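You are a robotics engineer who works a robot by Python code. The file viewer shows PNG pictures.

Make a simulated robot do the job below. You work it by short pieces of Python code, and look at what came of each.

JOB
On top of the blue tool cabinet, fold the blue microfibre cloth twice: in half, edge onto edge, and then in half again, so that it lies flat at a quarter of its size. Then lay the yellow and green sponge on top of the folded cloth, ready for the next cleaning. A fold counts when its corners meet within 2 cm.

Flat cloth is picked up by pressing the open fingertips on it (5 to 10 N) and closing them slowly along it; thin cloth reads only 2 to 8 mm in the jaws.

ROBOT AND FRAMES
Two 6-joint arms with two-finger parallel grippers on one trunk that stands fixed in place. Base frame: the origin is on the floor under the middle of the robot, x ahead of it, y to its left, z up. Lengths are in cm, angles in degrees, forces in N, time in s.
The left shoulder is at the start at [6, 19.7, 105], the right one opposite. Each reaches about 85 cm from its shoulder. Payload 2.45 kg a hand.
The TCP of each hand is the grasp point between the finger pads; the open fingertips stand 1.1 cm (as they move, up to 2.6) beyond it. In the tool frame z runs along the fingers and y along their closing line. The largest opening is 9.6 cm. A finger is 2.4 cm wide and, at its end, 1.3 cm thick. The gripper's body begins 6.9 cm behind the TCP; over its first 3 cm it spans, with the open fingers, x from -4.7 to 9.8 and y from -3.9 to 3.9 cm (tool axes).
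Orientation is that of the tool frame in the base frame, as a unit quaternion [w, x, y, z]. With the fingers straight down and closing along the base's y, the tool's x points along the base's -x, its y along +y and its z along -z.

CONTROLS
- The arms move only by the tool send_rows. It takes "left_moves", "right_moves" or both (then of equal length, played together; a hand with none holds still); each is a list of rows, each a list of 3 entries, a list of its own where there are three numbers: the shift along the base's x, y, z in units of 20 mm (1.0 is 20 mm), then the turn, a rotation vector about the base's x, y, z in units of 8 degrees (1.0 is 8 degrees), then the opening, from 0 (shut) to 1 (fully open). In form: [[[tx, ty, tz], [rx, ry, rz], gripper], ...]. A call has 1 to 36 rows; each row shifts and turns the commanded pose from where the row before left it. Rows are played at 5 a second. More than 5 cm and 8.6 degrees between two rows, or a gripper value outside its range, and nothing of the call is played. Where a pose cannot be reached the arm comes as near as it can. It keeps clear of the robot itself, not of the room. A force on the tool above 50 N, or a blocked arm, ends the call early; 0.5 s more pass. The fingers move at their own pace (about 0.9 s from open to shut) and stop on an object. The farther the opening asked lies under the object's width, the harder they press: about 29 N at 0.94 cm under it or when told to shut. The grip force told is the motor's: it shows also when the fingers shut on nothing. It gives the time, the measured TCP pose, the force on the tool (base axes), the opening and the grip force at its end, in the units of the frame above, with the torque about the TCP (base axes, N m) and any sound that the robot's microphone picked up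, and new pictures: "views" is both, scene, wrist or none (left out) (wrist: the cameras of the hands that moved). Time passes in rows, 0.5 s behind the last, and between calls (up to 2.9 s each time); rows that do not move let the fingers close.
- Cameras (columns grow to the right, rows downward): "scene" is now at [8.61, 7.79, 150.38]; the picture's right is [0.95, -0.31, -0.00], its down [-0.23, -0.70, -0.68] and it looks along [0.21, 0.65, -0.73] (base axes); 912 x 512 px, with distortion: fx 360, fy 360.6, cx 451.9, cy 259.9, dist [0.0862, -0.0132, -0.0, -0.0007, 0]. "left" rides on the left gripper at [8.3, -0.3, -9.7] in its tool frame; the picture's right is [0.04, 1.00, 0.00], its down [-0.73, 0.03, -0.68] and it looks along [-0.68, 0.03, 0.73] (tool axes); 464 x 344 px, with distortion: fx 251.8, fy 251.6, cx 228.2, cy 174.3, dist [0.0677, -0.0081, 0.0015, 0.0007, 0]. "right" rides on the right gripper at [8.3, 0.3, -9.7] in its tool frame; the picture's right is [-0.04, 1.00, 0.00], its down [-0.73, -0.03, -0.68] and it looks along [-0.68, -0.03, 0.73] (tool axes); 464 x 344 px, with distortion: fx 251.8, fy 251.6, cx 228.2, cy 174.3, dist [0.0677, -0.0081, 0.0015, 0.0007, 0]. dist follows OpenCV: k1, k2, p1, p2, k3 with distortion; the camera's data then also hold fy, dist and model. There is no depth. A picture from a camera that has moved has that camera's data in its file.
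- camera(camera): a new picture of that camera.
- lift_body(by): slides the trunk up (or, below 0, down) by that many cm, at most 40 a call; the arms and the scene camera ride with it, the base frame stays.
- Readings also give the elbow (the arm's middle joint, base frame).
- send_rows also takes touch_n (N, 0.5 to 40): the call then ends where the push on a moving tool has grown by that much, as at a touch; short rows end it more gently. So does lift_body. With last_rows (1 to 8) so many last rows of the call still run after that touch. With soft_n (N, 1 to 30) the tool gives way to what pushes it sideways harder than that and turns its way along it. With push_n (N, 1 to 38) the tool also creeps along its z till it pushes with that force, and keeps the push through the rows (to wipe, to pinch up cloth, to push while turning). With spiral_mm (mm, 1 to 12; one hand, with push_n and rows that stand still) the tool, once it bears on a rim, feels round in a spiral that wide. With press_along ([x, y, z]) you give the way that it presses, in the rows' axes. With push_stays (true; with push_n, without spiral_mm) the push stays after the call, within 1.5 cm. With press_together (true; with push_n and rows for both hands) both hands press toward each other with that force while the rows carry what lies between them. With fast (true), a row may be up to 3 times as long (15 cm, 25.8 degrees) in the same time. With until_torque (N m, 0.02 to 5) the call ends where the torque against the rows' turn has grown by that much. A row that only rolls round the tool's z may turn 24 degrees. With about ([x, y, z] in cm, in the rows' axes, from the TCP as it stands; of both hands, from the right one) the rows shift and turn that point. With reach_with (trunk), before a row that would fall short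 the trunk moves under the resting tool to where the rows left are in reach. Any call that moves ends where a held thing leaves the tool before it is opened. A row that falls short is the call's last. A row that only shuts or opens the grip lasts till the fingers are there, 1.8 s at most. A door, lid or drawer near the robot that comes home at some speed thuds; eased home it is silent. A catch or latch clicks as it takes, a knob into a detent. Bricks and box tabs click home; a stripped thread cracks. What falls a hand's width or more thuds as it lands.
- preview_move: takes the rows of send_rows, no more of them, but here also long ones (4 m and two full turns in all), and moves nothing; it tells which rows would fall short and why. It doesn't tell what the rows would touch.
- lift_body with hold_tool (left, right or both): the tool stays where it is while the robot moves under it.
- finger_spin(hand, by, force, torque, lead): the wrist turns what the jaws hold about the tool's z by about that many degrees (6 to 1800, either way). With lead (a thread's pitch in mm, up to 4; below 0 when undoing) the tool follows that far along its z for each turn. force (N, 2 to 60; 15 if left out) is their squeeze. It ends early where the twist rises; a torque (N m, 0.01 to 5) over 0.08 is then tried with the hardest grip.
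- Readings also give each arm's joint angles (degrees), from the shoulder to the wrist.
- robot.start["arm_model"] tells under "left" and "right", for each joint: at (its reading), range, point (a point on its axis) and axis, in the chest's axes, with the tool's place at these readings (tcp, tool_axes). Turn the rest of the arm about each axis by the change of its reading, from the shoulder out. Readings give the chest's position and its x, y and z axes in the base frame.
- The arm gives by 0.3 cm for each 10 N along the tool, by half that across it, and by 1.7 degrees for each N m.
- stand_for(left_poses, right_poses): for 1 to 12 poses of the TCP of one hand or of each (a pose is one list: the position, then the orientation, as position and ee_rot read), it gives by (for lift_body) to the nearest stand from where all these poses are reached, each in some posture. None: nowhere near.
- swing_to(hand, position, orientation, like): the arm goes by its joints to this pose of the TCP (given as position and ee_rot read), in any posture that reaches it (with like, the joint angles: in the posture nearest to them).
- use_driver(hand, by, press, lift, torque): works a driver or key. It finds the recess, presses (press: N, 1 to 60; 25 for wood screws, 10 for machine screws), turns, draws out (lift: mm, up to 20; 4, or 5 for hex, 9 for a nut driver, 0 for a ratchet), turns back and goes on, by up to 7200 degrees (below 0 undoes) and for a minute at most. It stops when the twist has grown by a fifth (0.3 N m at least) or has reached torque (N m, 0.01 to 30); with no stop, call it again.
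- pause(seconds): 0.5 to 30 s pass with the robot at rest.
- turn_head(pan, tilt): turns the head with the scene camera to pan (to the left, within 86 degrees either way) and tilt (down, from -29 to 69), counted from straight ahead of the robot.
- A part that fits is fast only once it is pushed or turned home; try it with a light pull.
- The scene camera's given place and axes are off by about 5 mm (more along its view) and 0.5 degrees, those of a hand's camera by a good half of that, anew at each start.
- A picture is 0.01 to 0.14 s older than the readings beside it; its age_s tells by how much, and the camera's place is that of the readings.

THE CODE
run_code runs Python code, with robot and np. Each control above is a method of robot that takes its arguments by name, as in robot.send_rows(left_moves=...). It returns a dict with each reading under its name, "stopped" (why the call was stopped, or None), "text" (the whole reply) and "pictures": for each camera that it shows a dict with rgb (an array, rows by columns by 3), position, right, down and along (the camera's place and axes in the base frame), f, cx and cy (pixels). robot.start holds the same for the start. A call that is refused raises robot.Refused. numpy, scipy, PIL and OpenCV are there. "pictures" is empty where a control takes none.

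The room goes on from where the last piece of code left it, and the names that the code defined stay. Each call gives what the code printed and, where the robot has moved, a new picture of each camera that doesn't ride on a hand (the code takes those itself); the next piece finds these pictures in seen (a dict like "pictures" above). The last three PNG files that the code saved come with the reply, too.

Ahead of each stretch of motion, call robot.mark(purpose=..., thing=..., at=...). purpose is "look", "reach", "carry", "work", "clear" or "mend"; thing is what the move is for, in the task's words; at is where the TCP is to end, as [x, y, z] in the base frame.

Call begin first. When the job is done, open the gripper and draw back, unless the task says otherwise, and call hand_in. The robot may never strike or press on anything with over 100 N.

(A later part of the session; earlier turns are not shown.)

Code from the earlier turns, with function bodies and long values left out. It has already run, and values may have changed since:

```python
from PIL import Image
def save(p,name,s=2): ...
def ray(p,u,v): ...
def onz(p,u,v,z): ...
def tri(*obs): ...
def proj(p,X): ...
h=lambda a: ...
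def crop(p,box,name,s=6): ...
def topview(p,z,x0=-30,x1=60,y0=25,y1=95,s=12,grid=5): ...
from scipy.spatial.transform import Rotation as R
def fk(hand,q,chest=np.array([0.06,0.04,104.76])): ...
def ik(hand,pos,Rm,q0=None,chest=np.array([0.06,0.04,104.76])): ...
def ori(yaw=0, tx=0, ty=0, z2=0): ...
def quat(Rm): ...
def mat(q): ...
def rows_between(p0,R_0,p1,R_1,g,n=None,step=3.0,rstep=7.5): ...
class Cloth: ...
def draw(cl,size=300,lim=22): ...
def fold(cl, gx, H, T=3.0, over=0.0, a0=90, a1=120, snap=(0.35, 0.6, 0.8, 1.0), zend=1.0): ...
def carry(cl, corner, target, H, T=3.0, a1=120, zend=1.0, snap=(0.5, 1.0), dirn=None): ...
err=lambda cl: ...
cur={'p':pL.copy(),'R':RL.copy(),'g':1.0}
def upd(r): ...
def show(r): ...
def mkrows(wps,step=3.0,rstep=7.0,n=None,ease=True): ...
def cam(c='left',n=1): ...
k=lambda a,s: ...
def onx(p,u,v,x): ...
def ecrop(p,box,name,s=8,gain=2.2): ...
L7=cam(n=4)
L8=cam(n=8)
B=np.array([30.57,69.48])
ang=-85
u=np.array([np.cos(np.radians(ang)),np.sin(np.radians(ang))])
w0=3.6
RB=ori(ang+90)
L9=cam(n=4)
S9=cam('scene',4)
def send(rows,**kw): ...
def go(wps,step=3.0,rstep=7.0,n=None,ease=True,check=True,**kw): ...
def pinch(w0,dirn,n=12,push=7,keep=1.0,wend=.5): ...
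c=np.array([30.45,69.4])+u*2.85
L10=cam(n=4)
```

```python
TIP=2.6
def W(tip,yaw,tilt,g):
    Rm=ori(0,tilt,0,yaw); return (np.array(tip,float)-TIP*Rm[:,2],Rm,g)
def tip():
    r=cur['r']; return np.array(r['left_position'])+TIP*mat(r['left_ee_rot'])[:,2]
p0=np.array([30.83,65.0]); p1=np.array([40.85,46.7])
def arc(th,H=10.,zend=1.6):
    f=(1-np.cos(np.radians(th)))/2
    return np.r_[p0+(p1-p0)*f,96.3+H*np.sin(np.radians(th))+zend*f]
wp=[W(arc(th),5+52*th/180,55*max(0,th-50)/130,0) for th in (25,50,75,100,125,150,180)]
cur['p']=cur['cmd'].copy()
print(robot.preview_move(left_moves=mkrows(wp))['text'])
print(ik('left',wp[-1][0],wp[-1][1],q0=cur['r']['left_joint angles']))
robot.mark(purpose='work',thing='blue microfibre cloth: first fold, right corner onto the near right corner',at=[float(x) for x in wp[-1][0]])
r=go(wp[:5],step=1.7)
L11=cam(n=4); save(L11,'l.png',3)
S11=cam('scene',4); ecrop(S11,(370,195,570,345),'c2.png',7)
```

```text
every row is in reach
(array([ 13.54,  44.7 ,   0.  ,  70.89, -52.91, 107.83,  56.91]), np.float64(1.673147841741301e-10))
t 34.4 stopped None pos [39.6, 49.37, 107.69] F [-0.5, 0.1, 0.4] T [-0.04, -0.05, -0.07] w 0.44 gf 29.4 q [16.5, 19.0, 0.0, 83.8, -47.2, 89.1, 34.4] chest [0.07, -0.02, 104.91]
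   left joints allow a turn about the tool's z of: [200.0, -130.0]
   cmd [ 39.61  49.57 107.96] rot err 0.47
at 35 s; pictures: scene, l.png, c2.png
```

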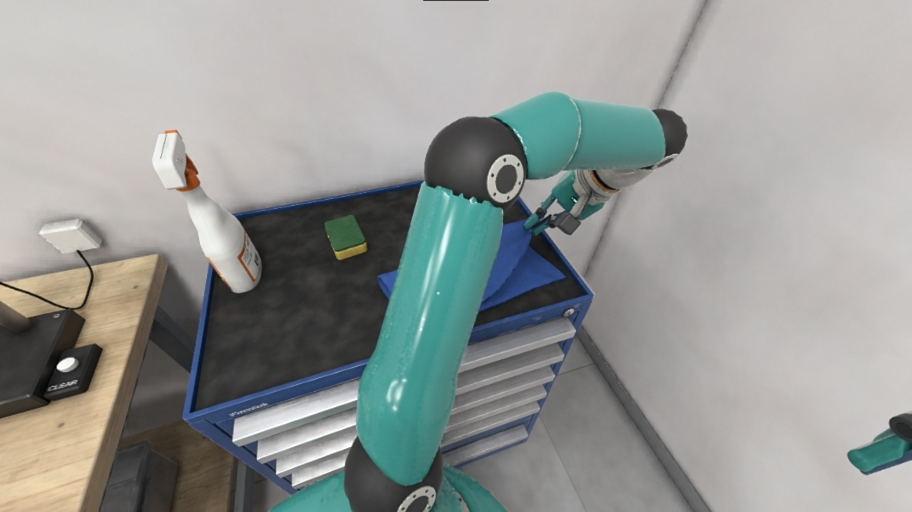

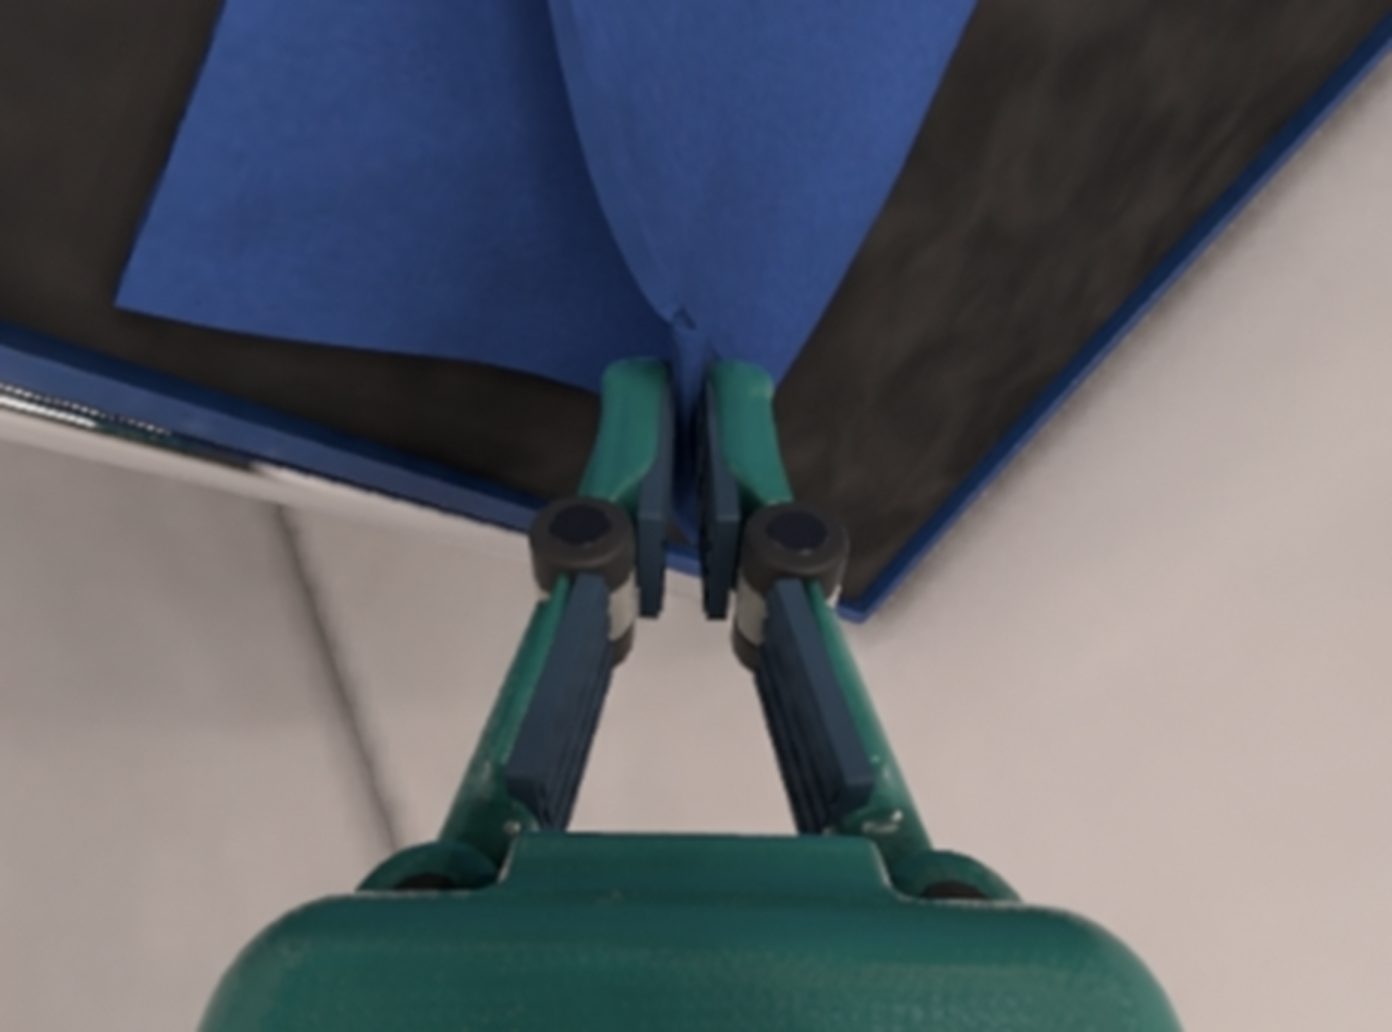

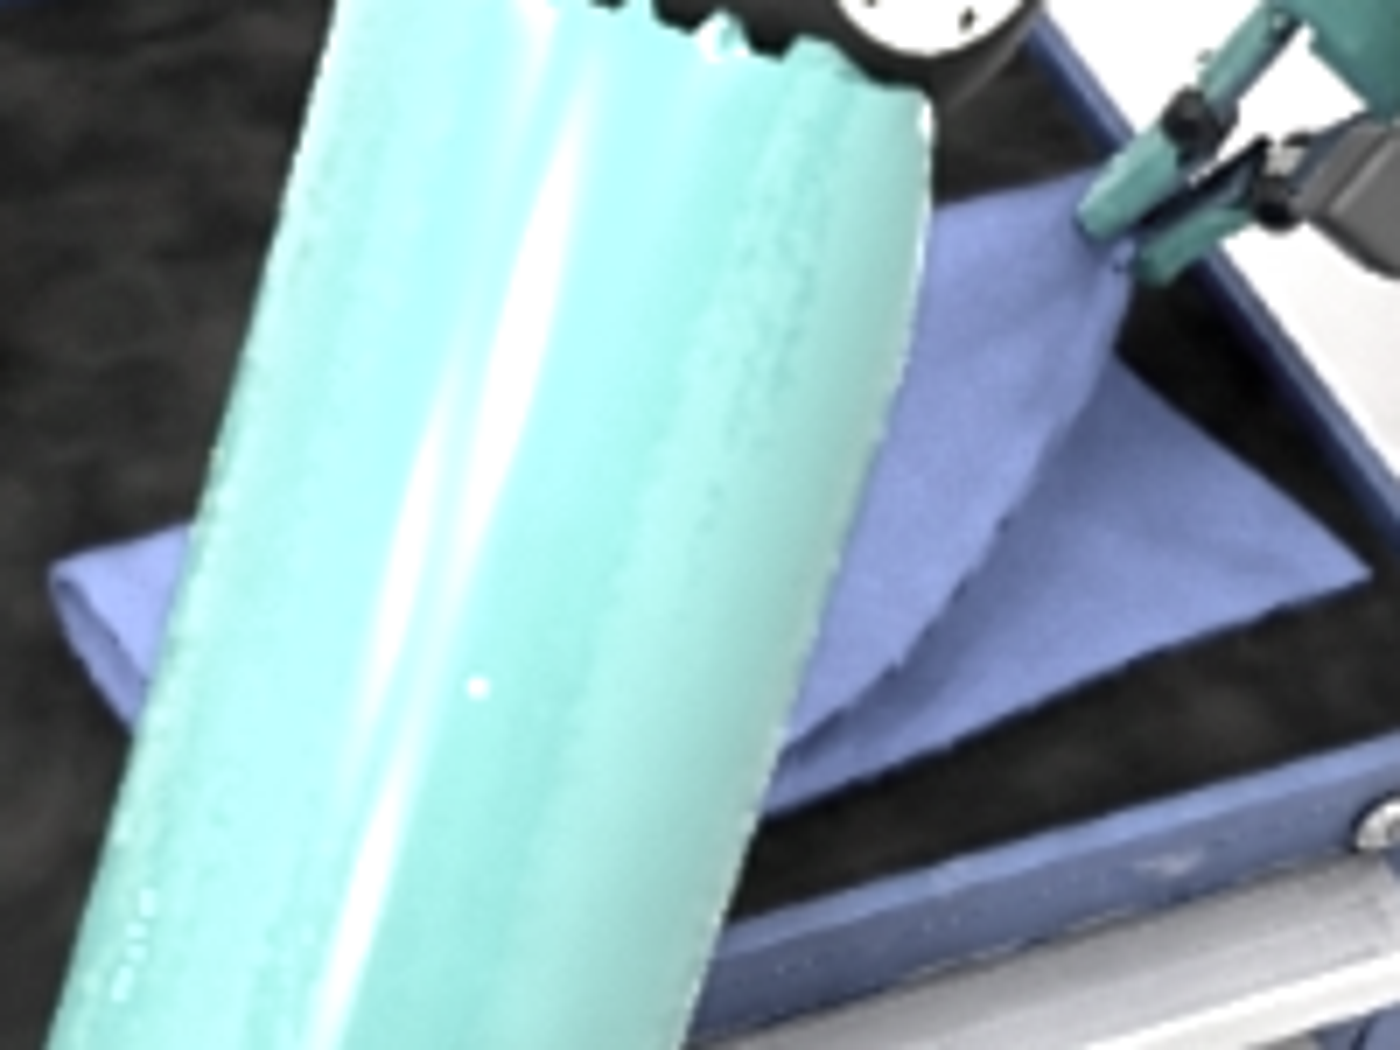

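```python
A=onz(L11,*k((116,303),3),96.2); print('A',A)
p1=A[:2]+4.5*np.array([np.cos(np.radians(147)),np.sin(np.radians(147))]); print(p1)
wp=[W(arc(152,zend=2.2),49,44,0),W(np.r_[p1,98.6],57,55,0)]
r=go(wp,step=1.5,rstep=5)
L12=cam(n=4); save(L12,'l.png',3)
S12=cam('scene',4); ecrop(S12,(370,195,600,345),'c2.png',6); print(tip())
```

```text
A [44.9  44.22 96.2 ]
[41.13 46.67]
t 36.8 stopped None pos [42.76, 45.27, 99.86] F [0.3, -0.9, -0.5] T [-0.08, -0.01, 0.01] w 0.44 gf 28.6 q [13.2, 44.1, 0.0, 70.8, -52.7, 108.0, 56.6] chest [0.08, -0.03, 104.91]
   left joints allow a turn about the tool's z of: [220.0, -110.0]
   cmd [ 42.92  45.51 100.09] rot err 0.39
[40.98 46.43 98.36]
at 37 s; pictures: scene, l.png, c2.png
```

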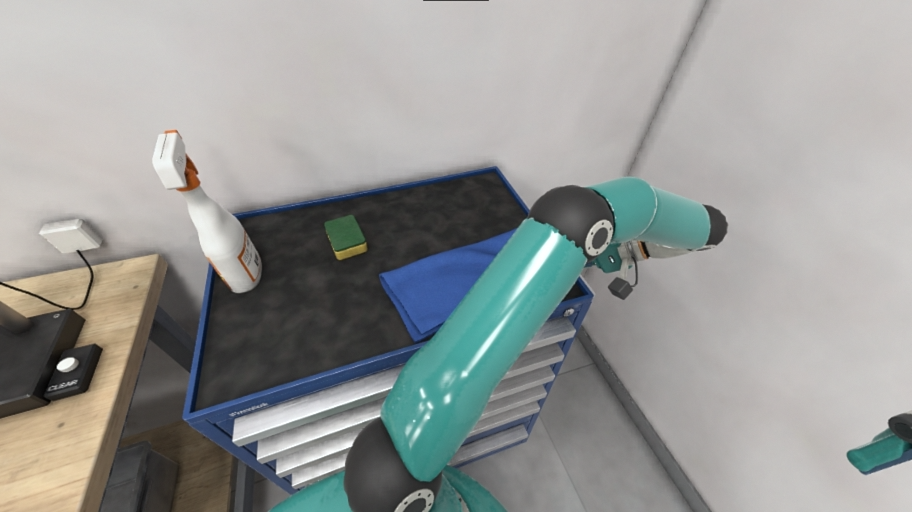

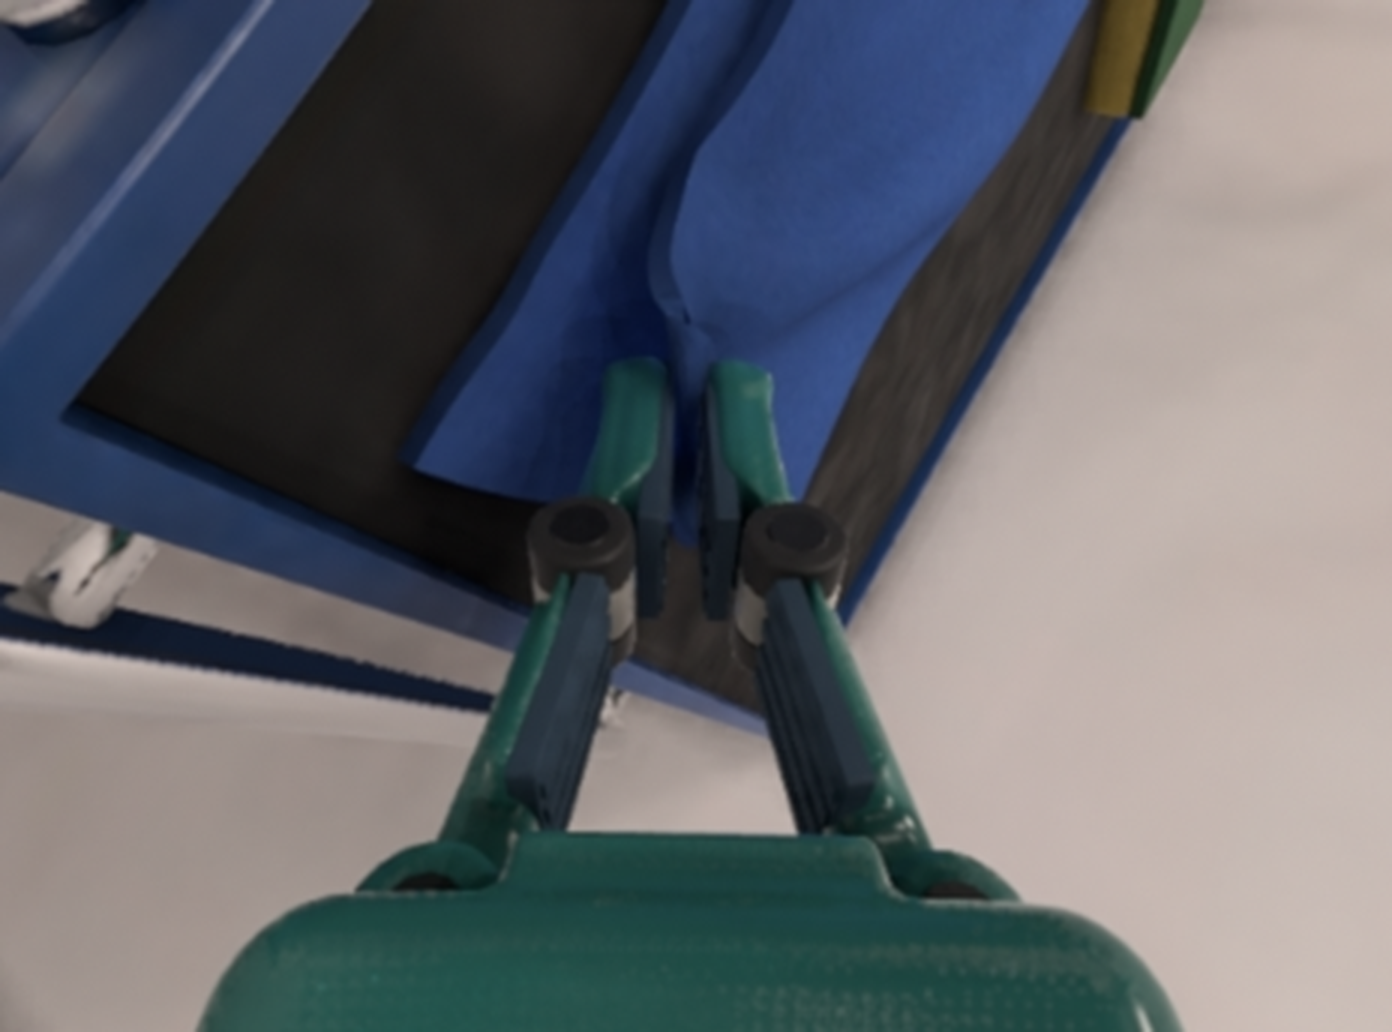

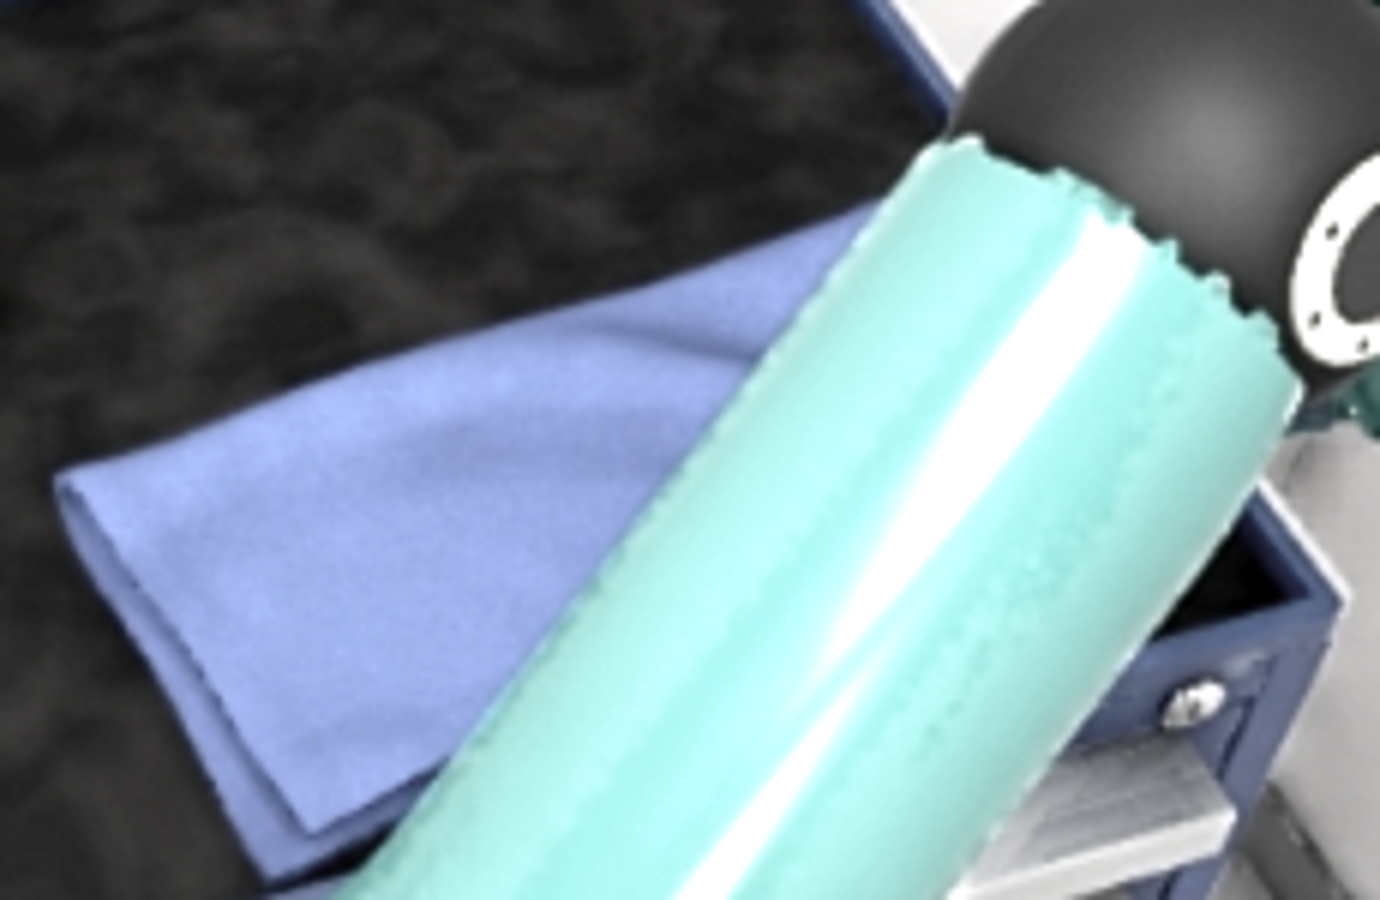

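```python
S12=cam('scene',8)
def tv(p,z,box,s,name,grid=1,gain=1.6):
    q=dict(p); q['rgb']=np.clip((p['rgb'].astype(float)-20)*gain,0,255).astype('u1')
    Image.fromarray(topview(q,z,*box,s=s,grid=grid)).save(name)
tv(S12,96.3,(5,48,34,66),32,'t1.png',grid=2)
sc=lambda a:(370+(a[0]+.5)/6-.5,195+(a[1]+.5)/6-.5)
Dd=onz(S12,*sc((270,879)),96.3); Cc=onz(S12,*sc((311,832)),96.7); print('D',Dd,'C',Cc,Cc-Dd)
print('A',onz(L12,*k((414,466),3),96.3),onz(L12,*k((414,466),3),96.1),onz(L12,*k((400,458),3),95.9),tri((L12,*k((414,466),3)),(L11,*k((118,302),3))))
tv(L12,96.4,(25,48,36,62),40,'t2.png')
```

```text
D [12.4  39.66 96.3 ] C [13.84 40.51 96.7 ] [1.43 0.85 0.4 ]
A [44.9 43.7 96.3] [44.9  43.92 96.1 ] [44.9  43.78 95.9 ] (array([44.94, 44.29, 95.82]), [np.float64(0.07357637031736775), np.float64(0.07357637031735194)])
at 37 s; pictures: t1.png, t2.png
```

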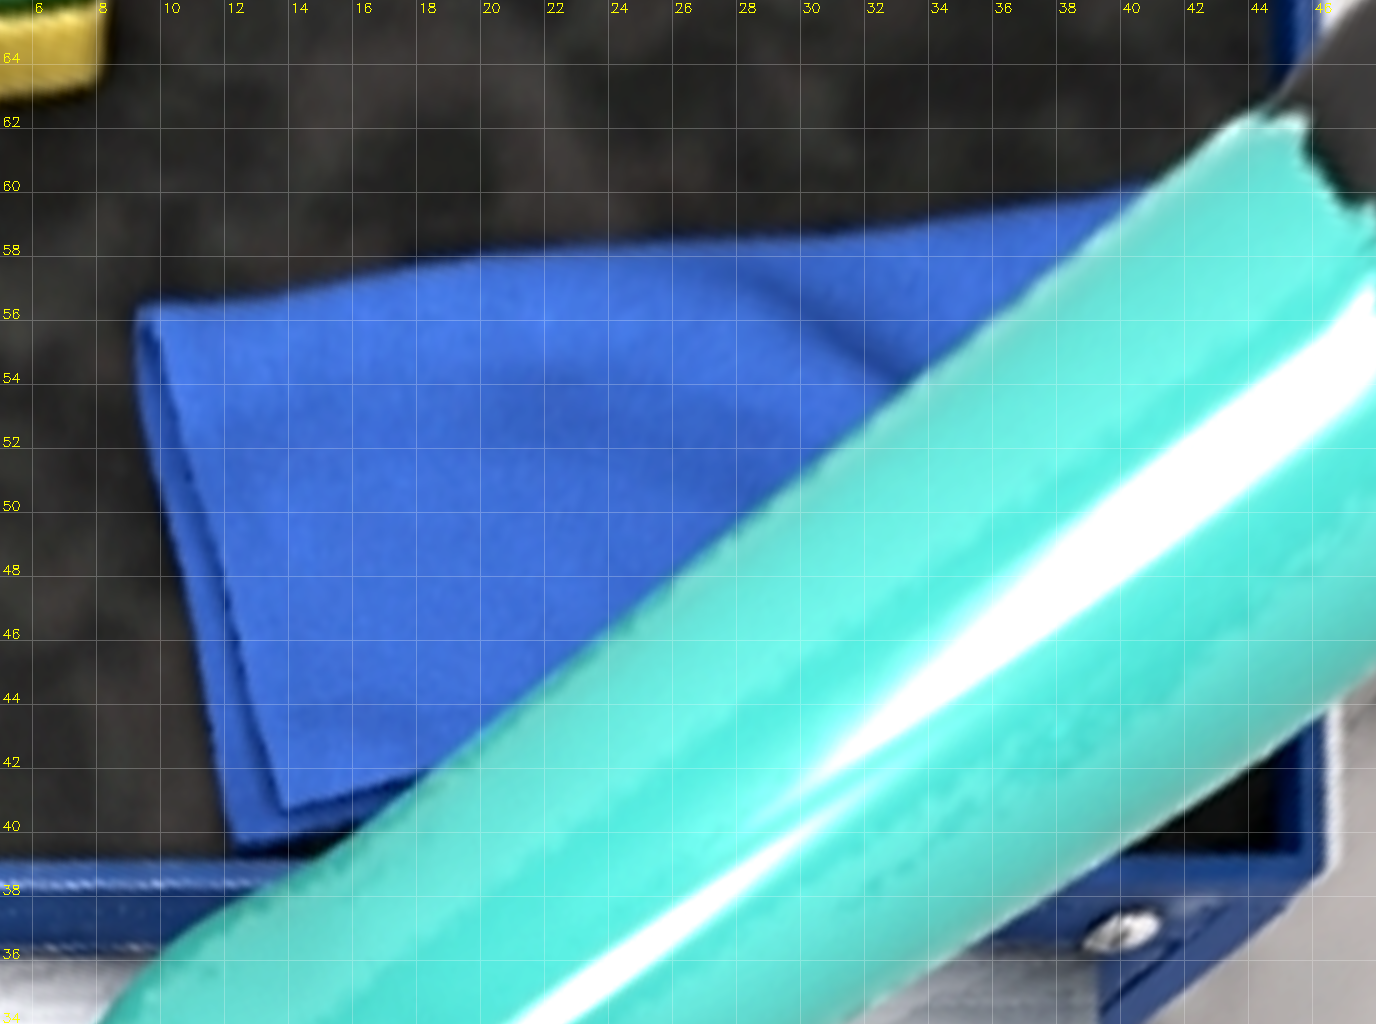

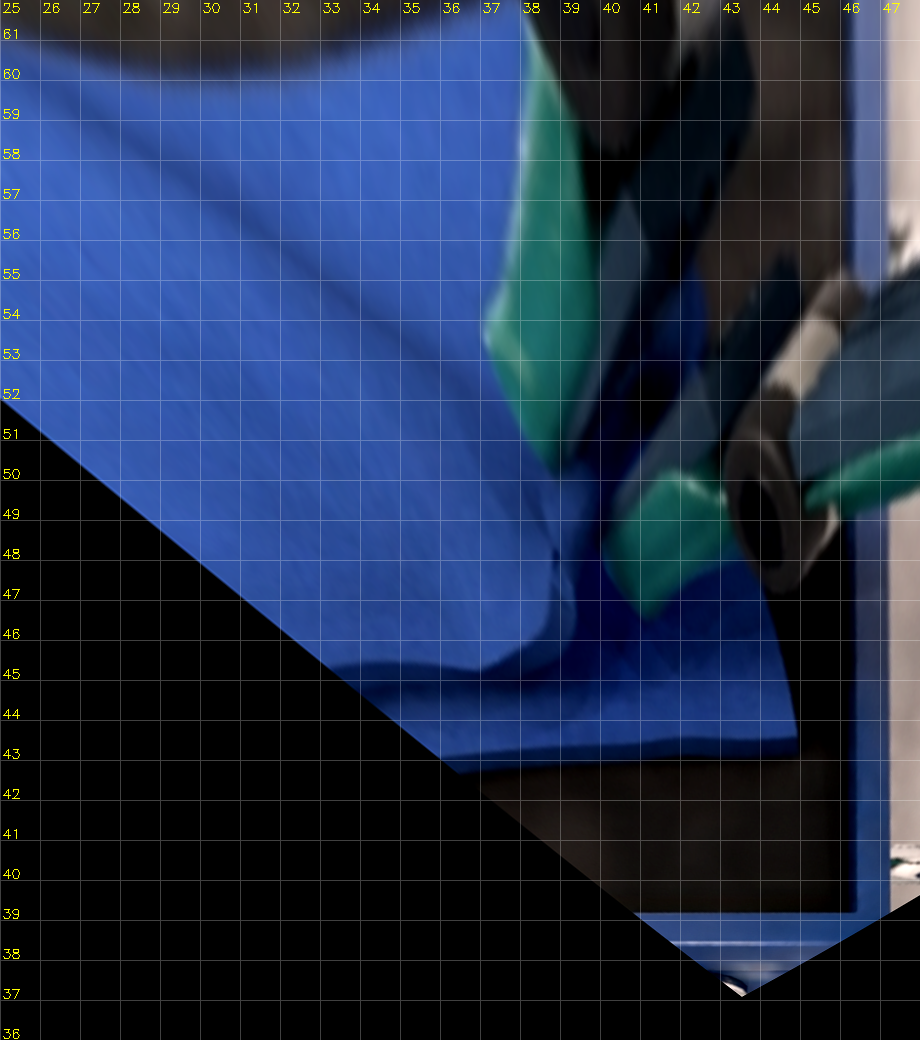

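```python
robot.mark(purpose='clear',thing='right corner of the blue microfibre cloth',at=[47,42.8,104])
Rm=cur['Rc']; w=4.0
r=go([(cur['cmd']+Rm[:,1]*(w-.44)/2,Rm,w/9.6)],n=5,ease=False)
L13=cam(n=4); save(L13,'l.png',3); ecrop(L13,(150,60,310,210),'c1.png',7)
```

```text
t 38.4 stopped None pos [42.11, 45.97, 101.23] F [-0.5, -0.1, 0.0] T [-0.03, -0.01, 0.0] w 3.95 gf 0.1 q [13.3, 41.9, 0.0, 71.8, -53.3, 108.7, 55.4] chest [0.1, -0.03, 104.91]
   left joints allow a turn about the tool's z of: [220.0, -110.0]
   cmd [ 42.06  46.07 101.55] rot err 0.41
at 39 s; pictures: scene, l.png, c1.png
```

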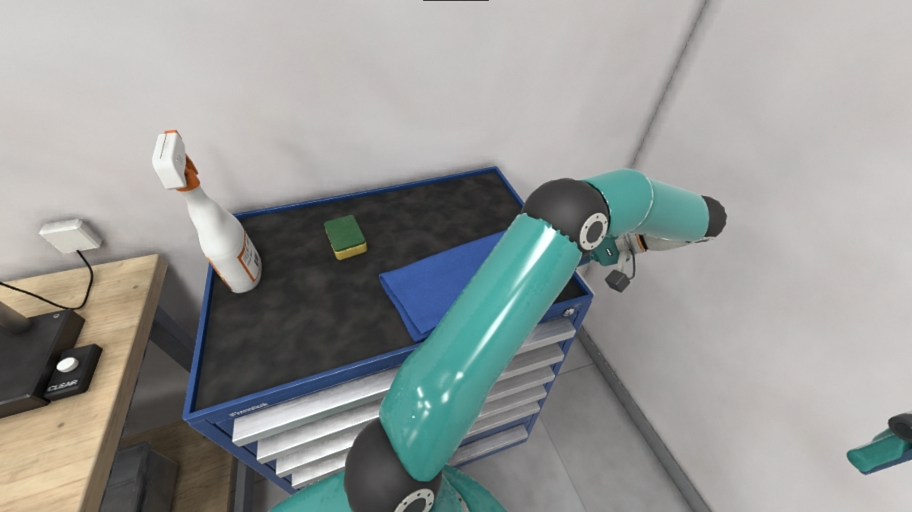

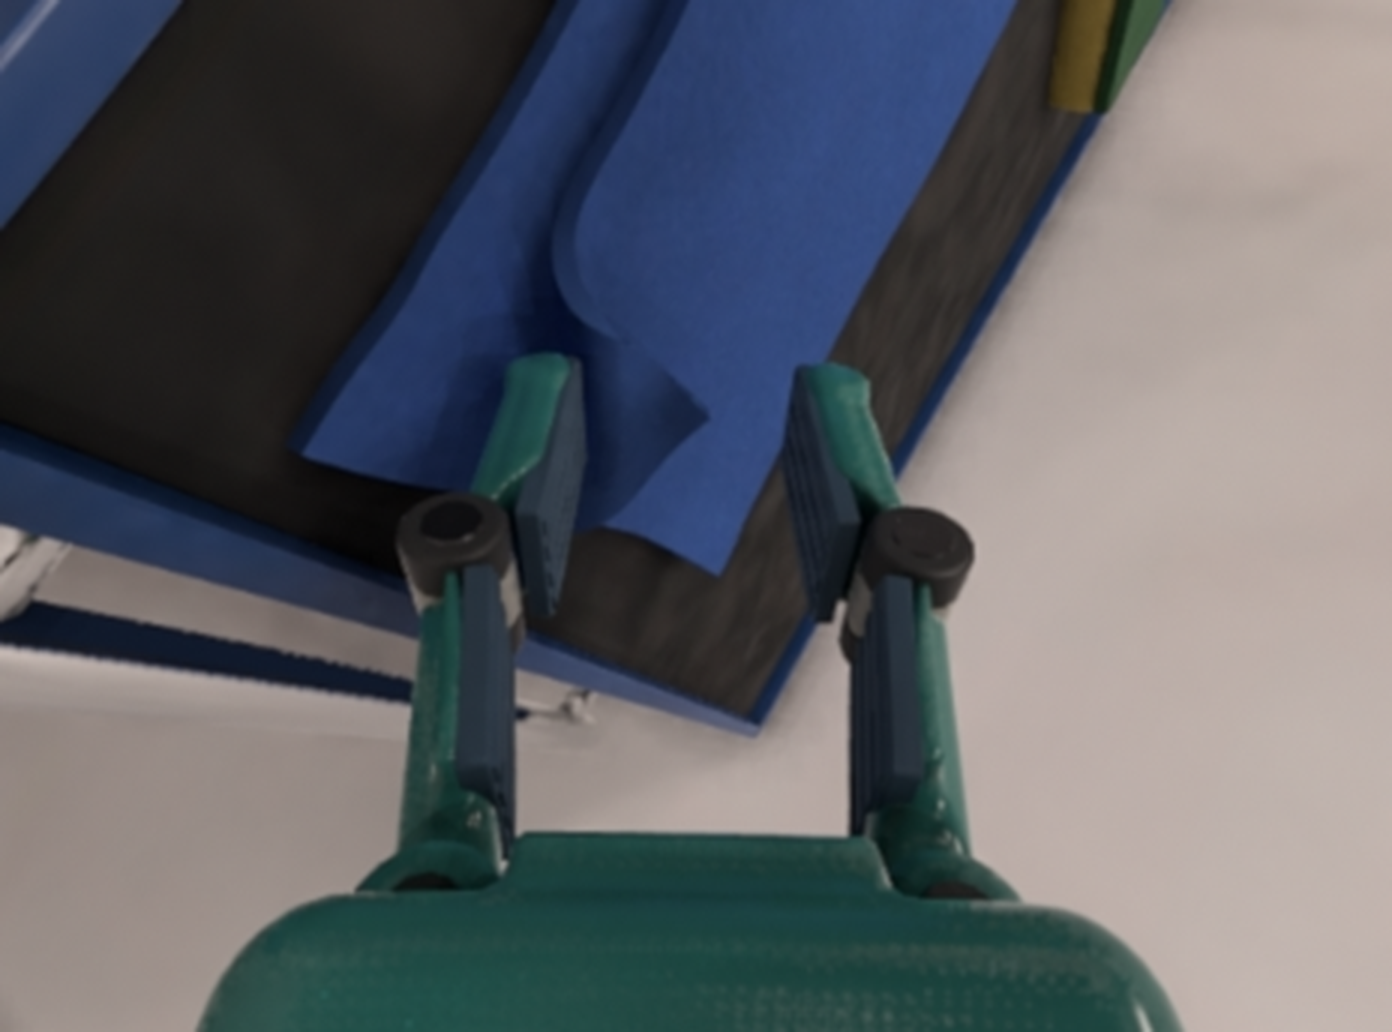

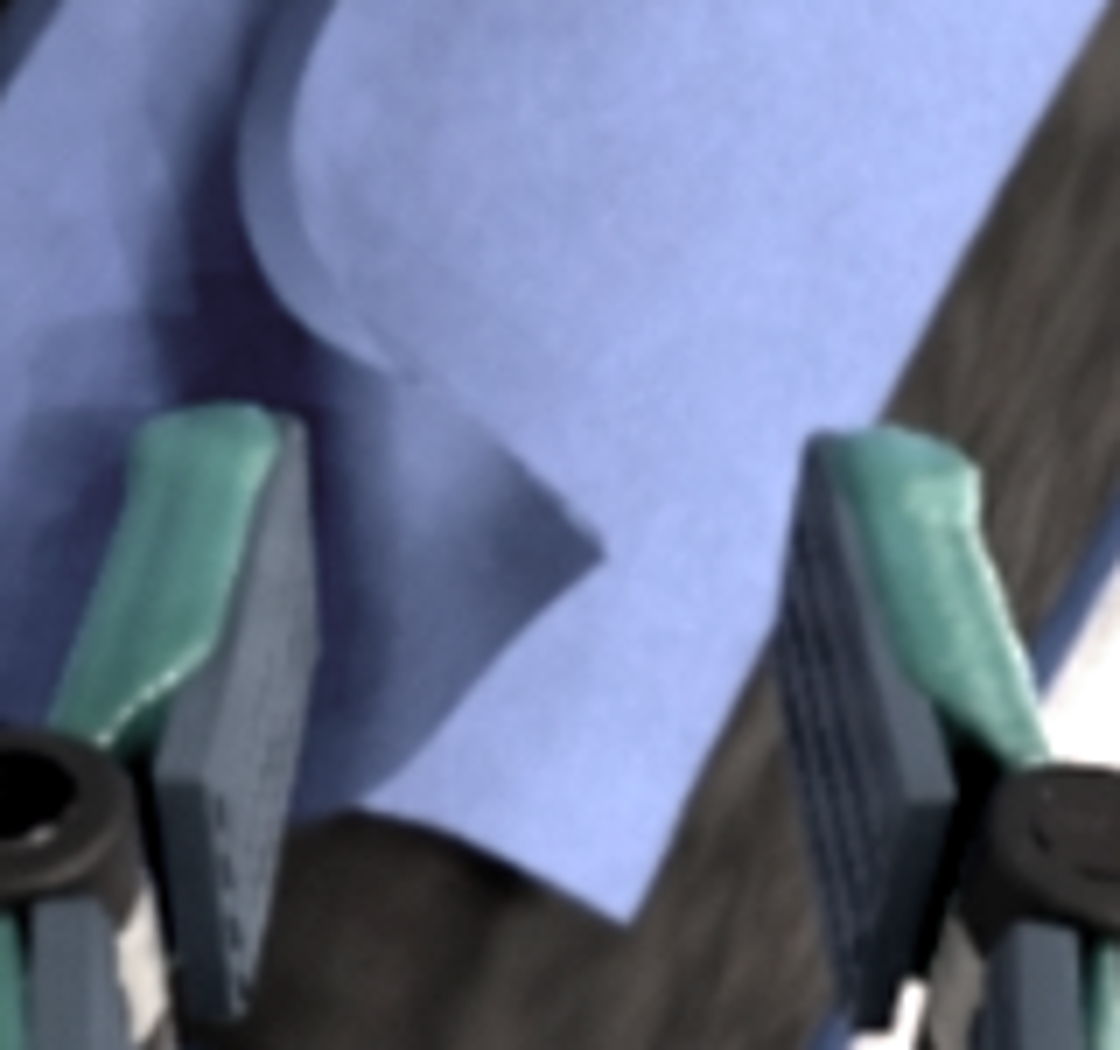

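```python
def intool(p,u,v,x=0.):
    r=cur['r']; Rm=mat(r['left_ee_rot']); P=np.array(r['left_position']); o,d=ray(p,u,v)
    t=(x-(o-P)@Rm[:,0])/(d@Rm[:,0]); X=o+t*d; return Rm.T@(X-P),X
for n,a,x in [('tip',(707,417),0),('tip',(707,417),.5),('tip',(707,417),-.5),('edge',(620,342),1.8),('edge',(565,285),3),('lower pad end',(581,358),1.2),('upper pad end',(797,366),1.2)]:
    print(n,x,intool(L13,*k(a,3),x))
print('A',onz(L13,*k((302,453),3),96.2),'fold end',onz(L13,*k((720,575),3),97))
```

```text
tip 0 (array([-0.  ,  0.62,  2.01]), array([ 40.43,  47.07, 100.57]))
tip 0.5 (array([0.5 , 0.58, 1.29]), array([ 40.68,  46.31, 100.95]))
tip -0.5 (array([-0.5 ,  0.67,  2.74]), array([ 40.19,  47.82, 100.19]))
edge 1.8 (array([ 1.8 , -0.96,  1.51]), array([40.56, 44.83, 99.57]))
edge 3 (array([ 3.  , -1.74,  1.02]), array([40.61, 43.36, 99.23]))
lower pad end 1.2 (array([ 1.2 , -1.69,  1.96]), array([40.93, 45.3 , 98.72]))
upper pad end 1.2 (array([1.2 , 2.16, 1.95]), array([ 39.08,  46.52, 101.86]))
A [44.81 43.82 96.2 ] fold end [41.27 62.09 97.  ]
at 39 s; pictures: none, as the robot has not moved
```

```python
o=np.array([np.cos(np.radians(-33)),np.sin(np.radians(-33)),0])
r=go([(cur['cmd']+o*3+[0,0,.6],Rm,3.6/9.6),(cur['cmd']+o*5.2+[0,0,2.2],Rm,3.6/9.6)],step=1.2)
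L14=cam(n=4); save(L14,'l.png',3); tv(L14,96.5,(25,48,36,64),38,'t2.png')
```

```text
PREVIEW left hand would fall short: row 6, 7 (row 6: joint 5 at its end (1 is at the shoulder); short by 0.5 cm and 0.0 degrees; the last pose is in reach with the trunk moved by 5.0 cm; with reach_with the robot looks for a place from which the rows are in reach)
at 39 s; pictures: scene, l.png, t2.png
```

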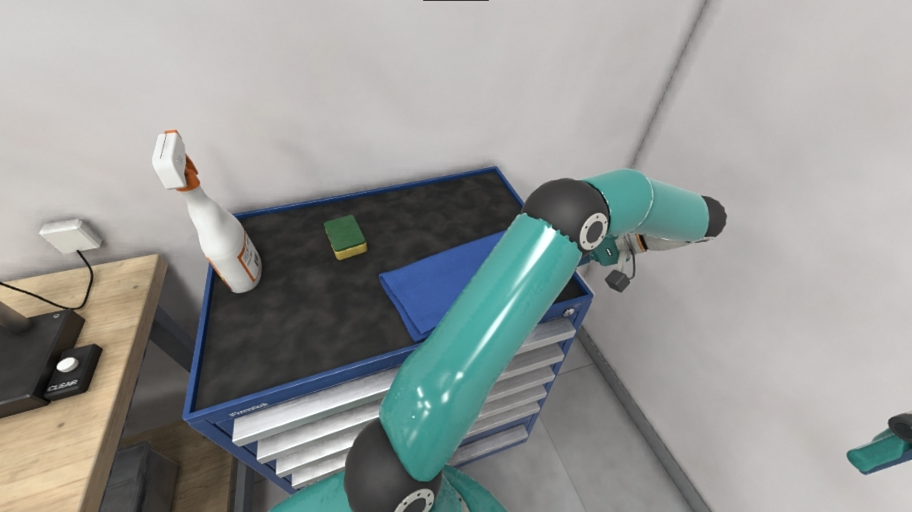

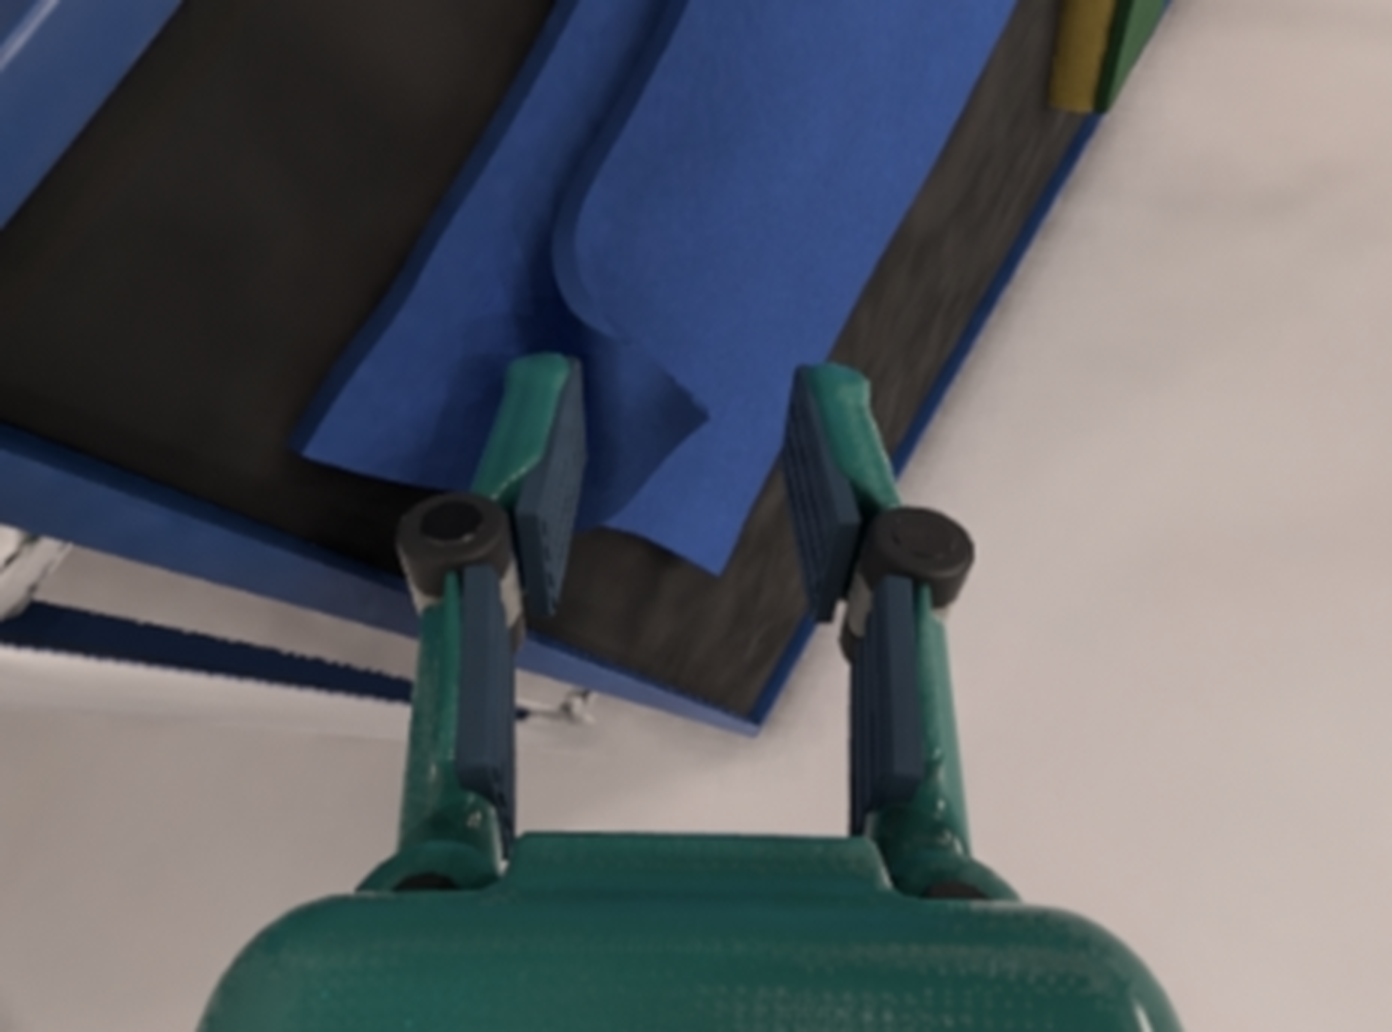

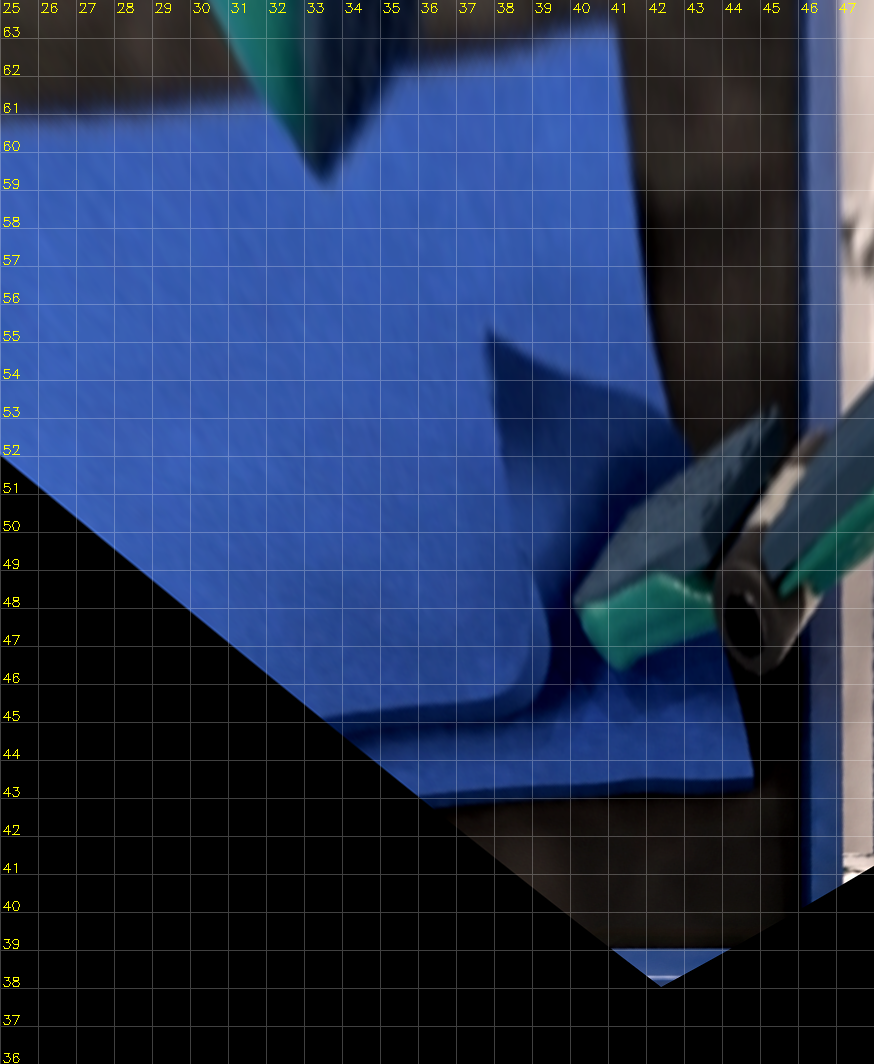

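```python
t0=cur['cmd']+TIP*Rm[:,2]
r=go([W(t0+o*3+[0,0,.4],57,50,3.6/9.6),W(t0+o*5.2+[0,0,2.0],57,42,3.6/9.6)],step=1.2)
L14=cam(n=4); save(L14,'l.png',3); tv(L14,96.5,(25,48,36,64),38,'t2.png')
```

```text
t 40.4 stopped None pos [46.01, 43.21, 103.79] F [0.3, -0.2, 0.6] T [0.03, -0.01, -0.02] w 3.56 gf 0.0 q [9.9, 40.9, 0.0, 62.6, -46.0, 107.4, 51.9] chest [0.1, -0.02, 104.91]
   left joints allow a turn about the tool's z of: [220.0, -120.0]
   cmd [ 46.09  43.45 103.99] rot err 0.24
at 40 s; pictures: scene, l.png, t2.png
```

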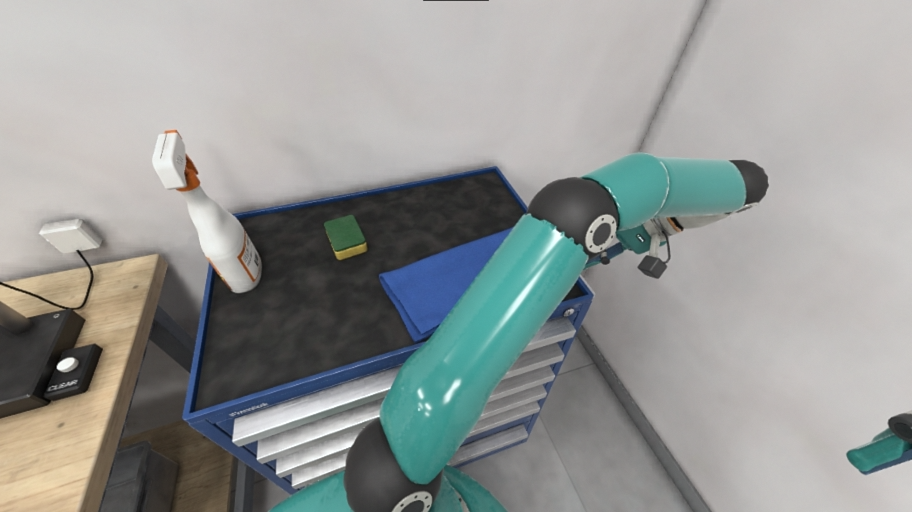

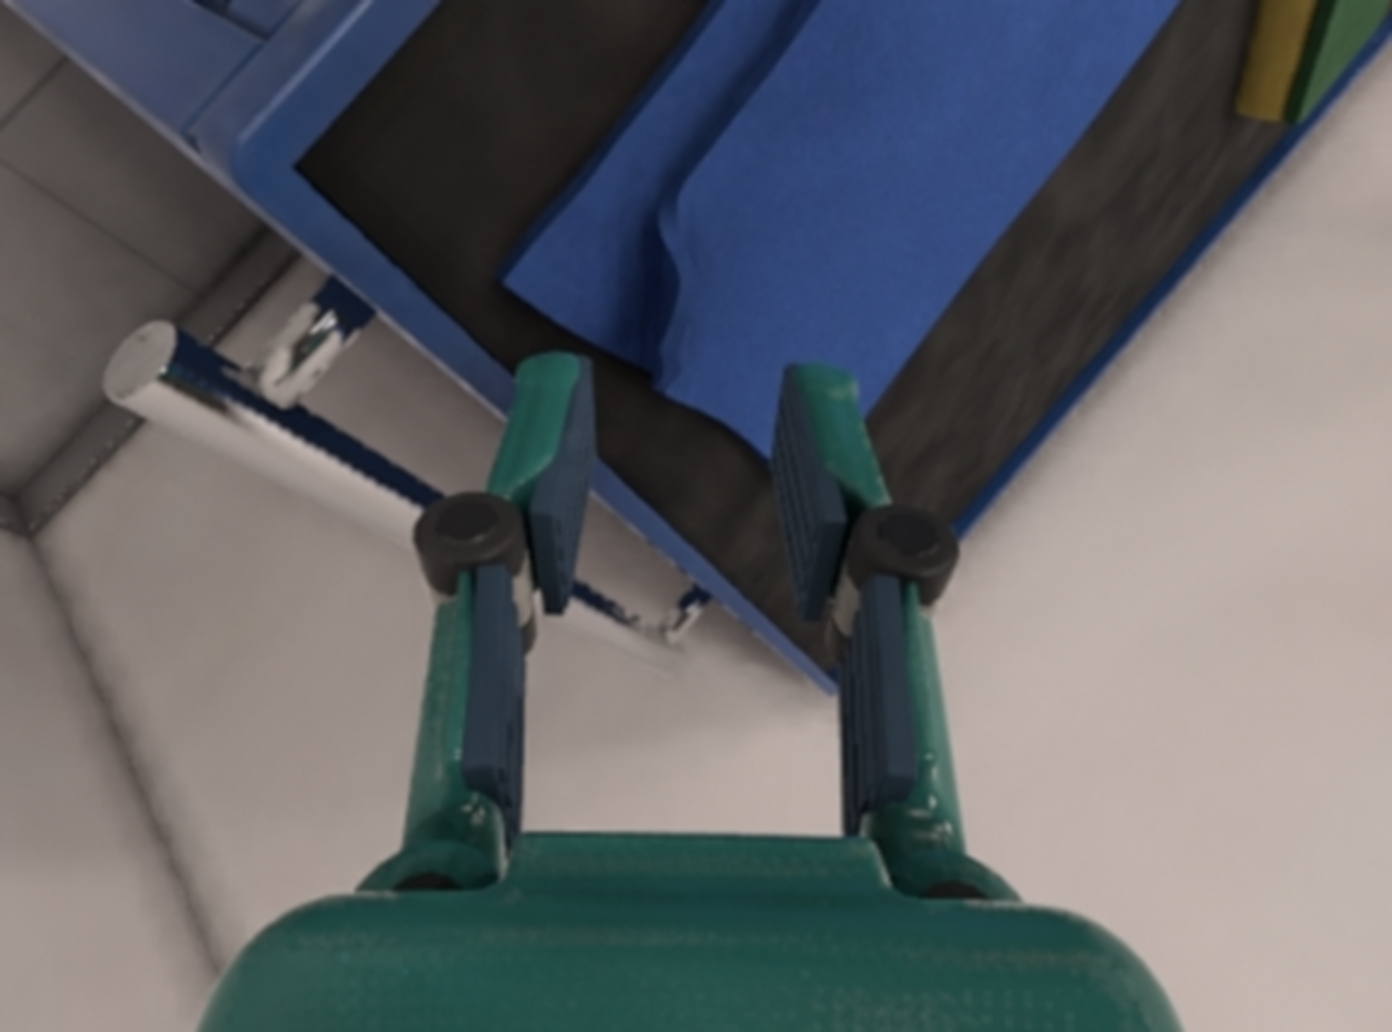

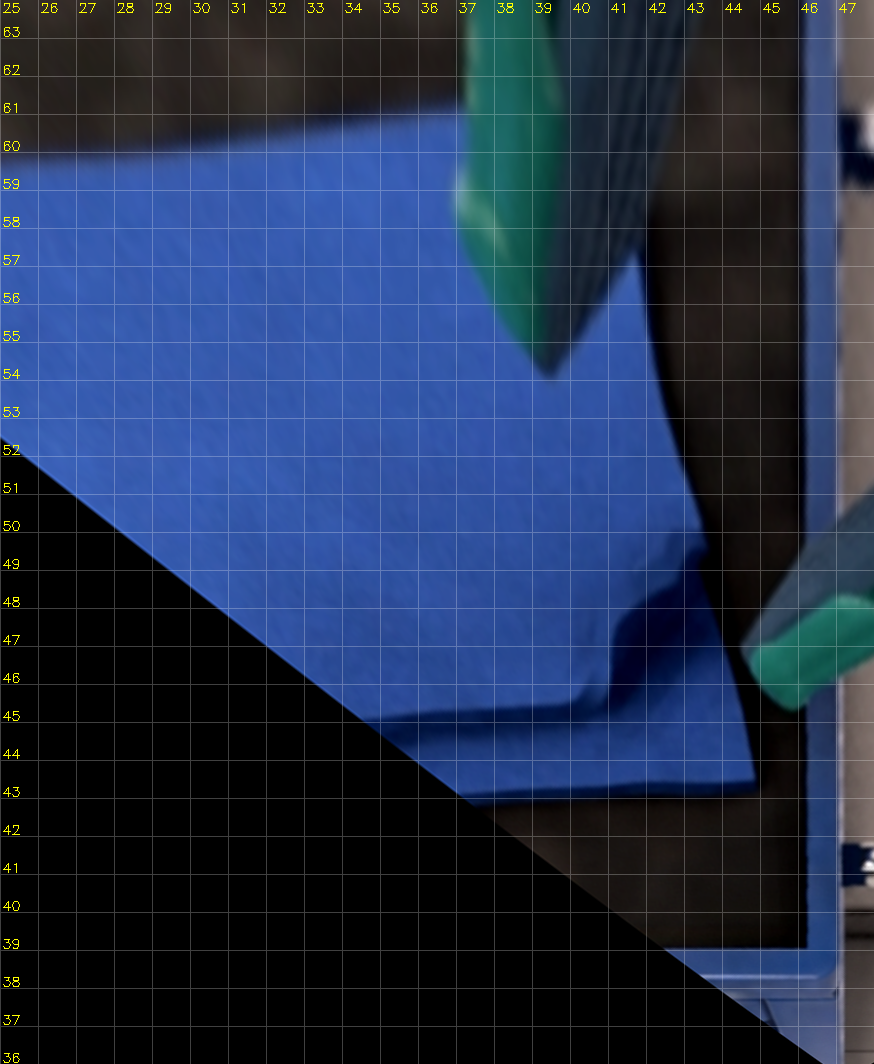

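```python
L14=cam(n=10); ecrop(L14,(155,45,275,155),'c1.png',10)
print(L14['position'])
```

```text
[ 47.24  32.82 110.84]
at 40 s; pictures: c1.png
```

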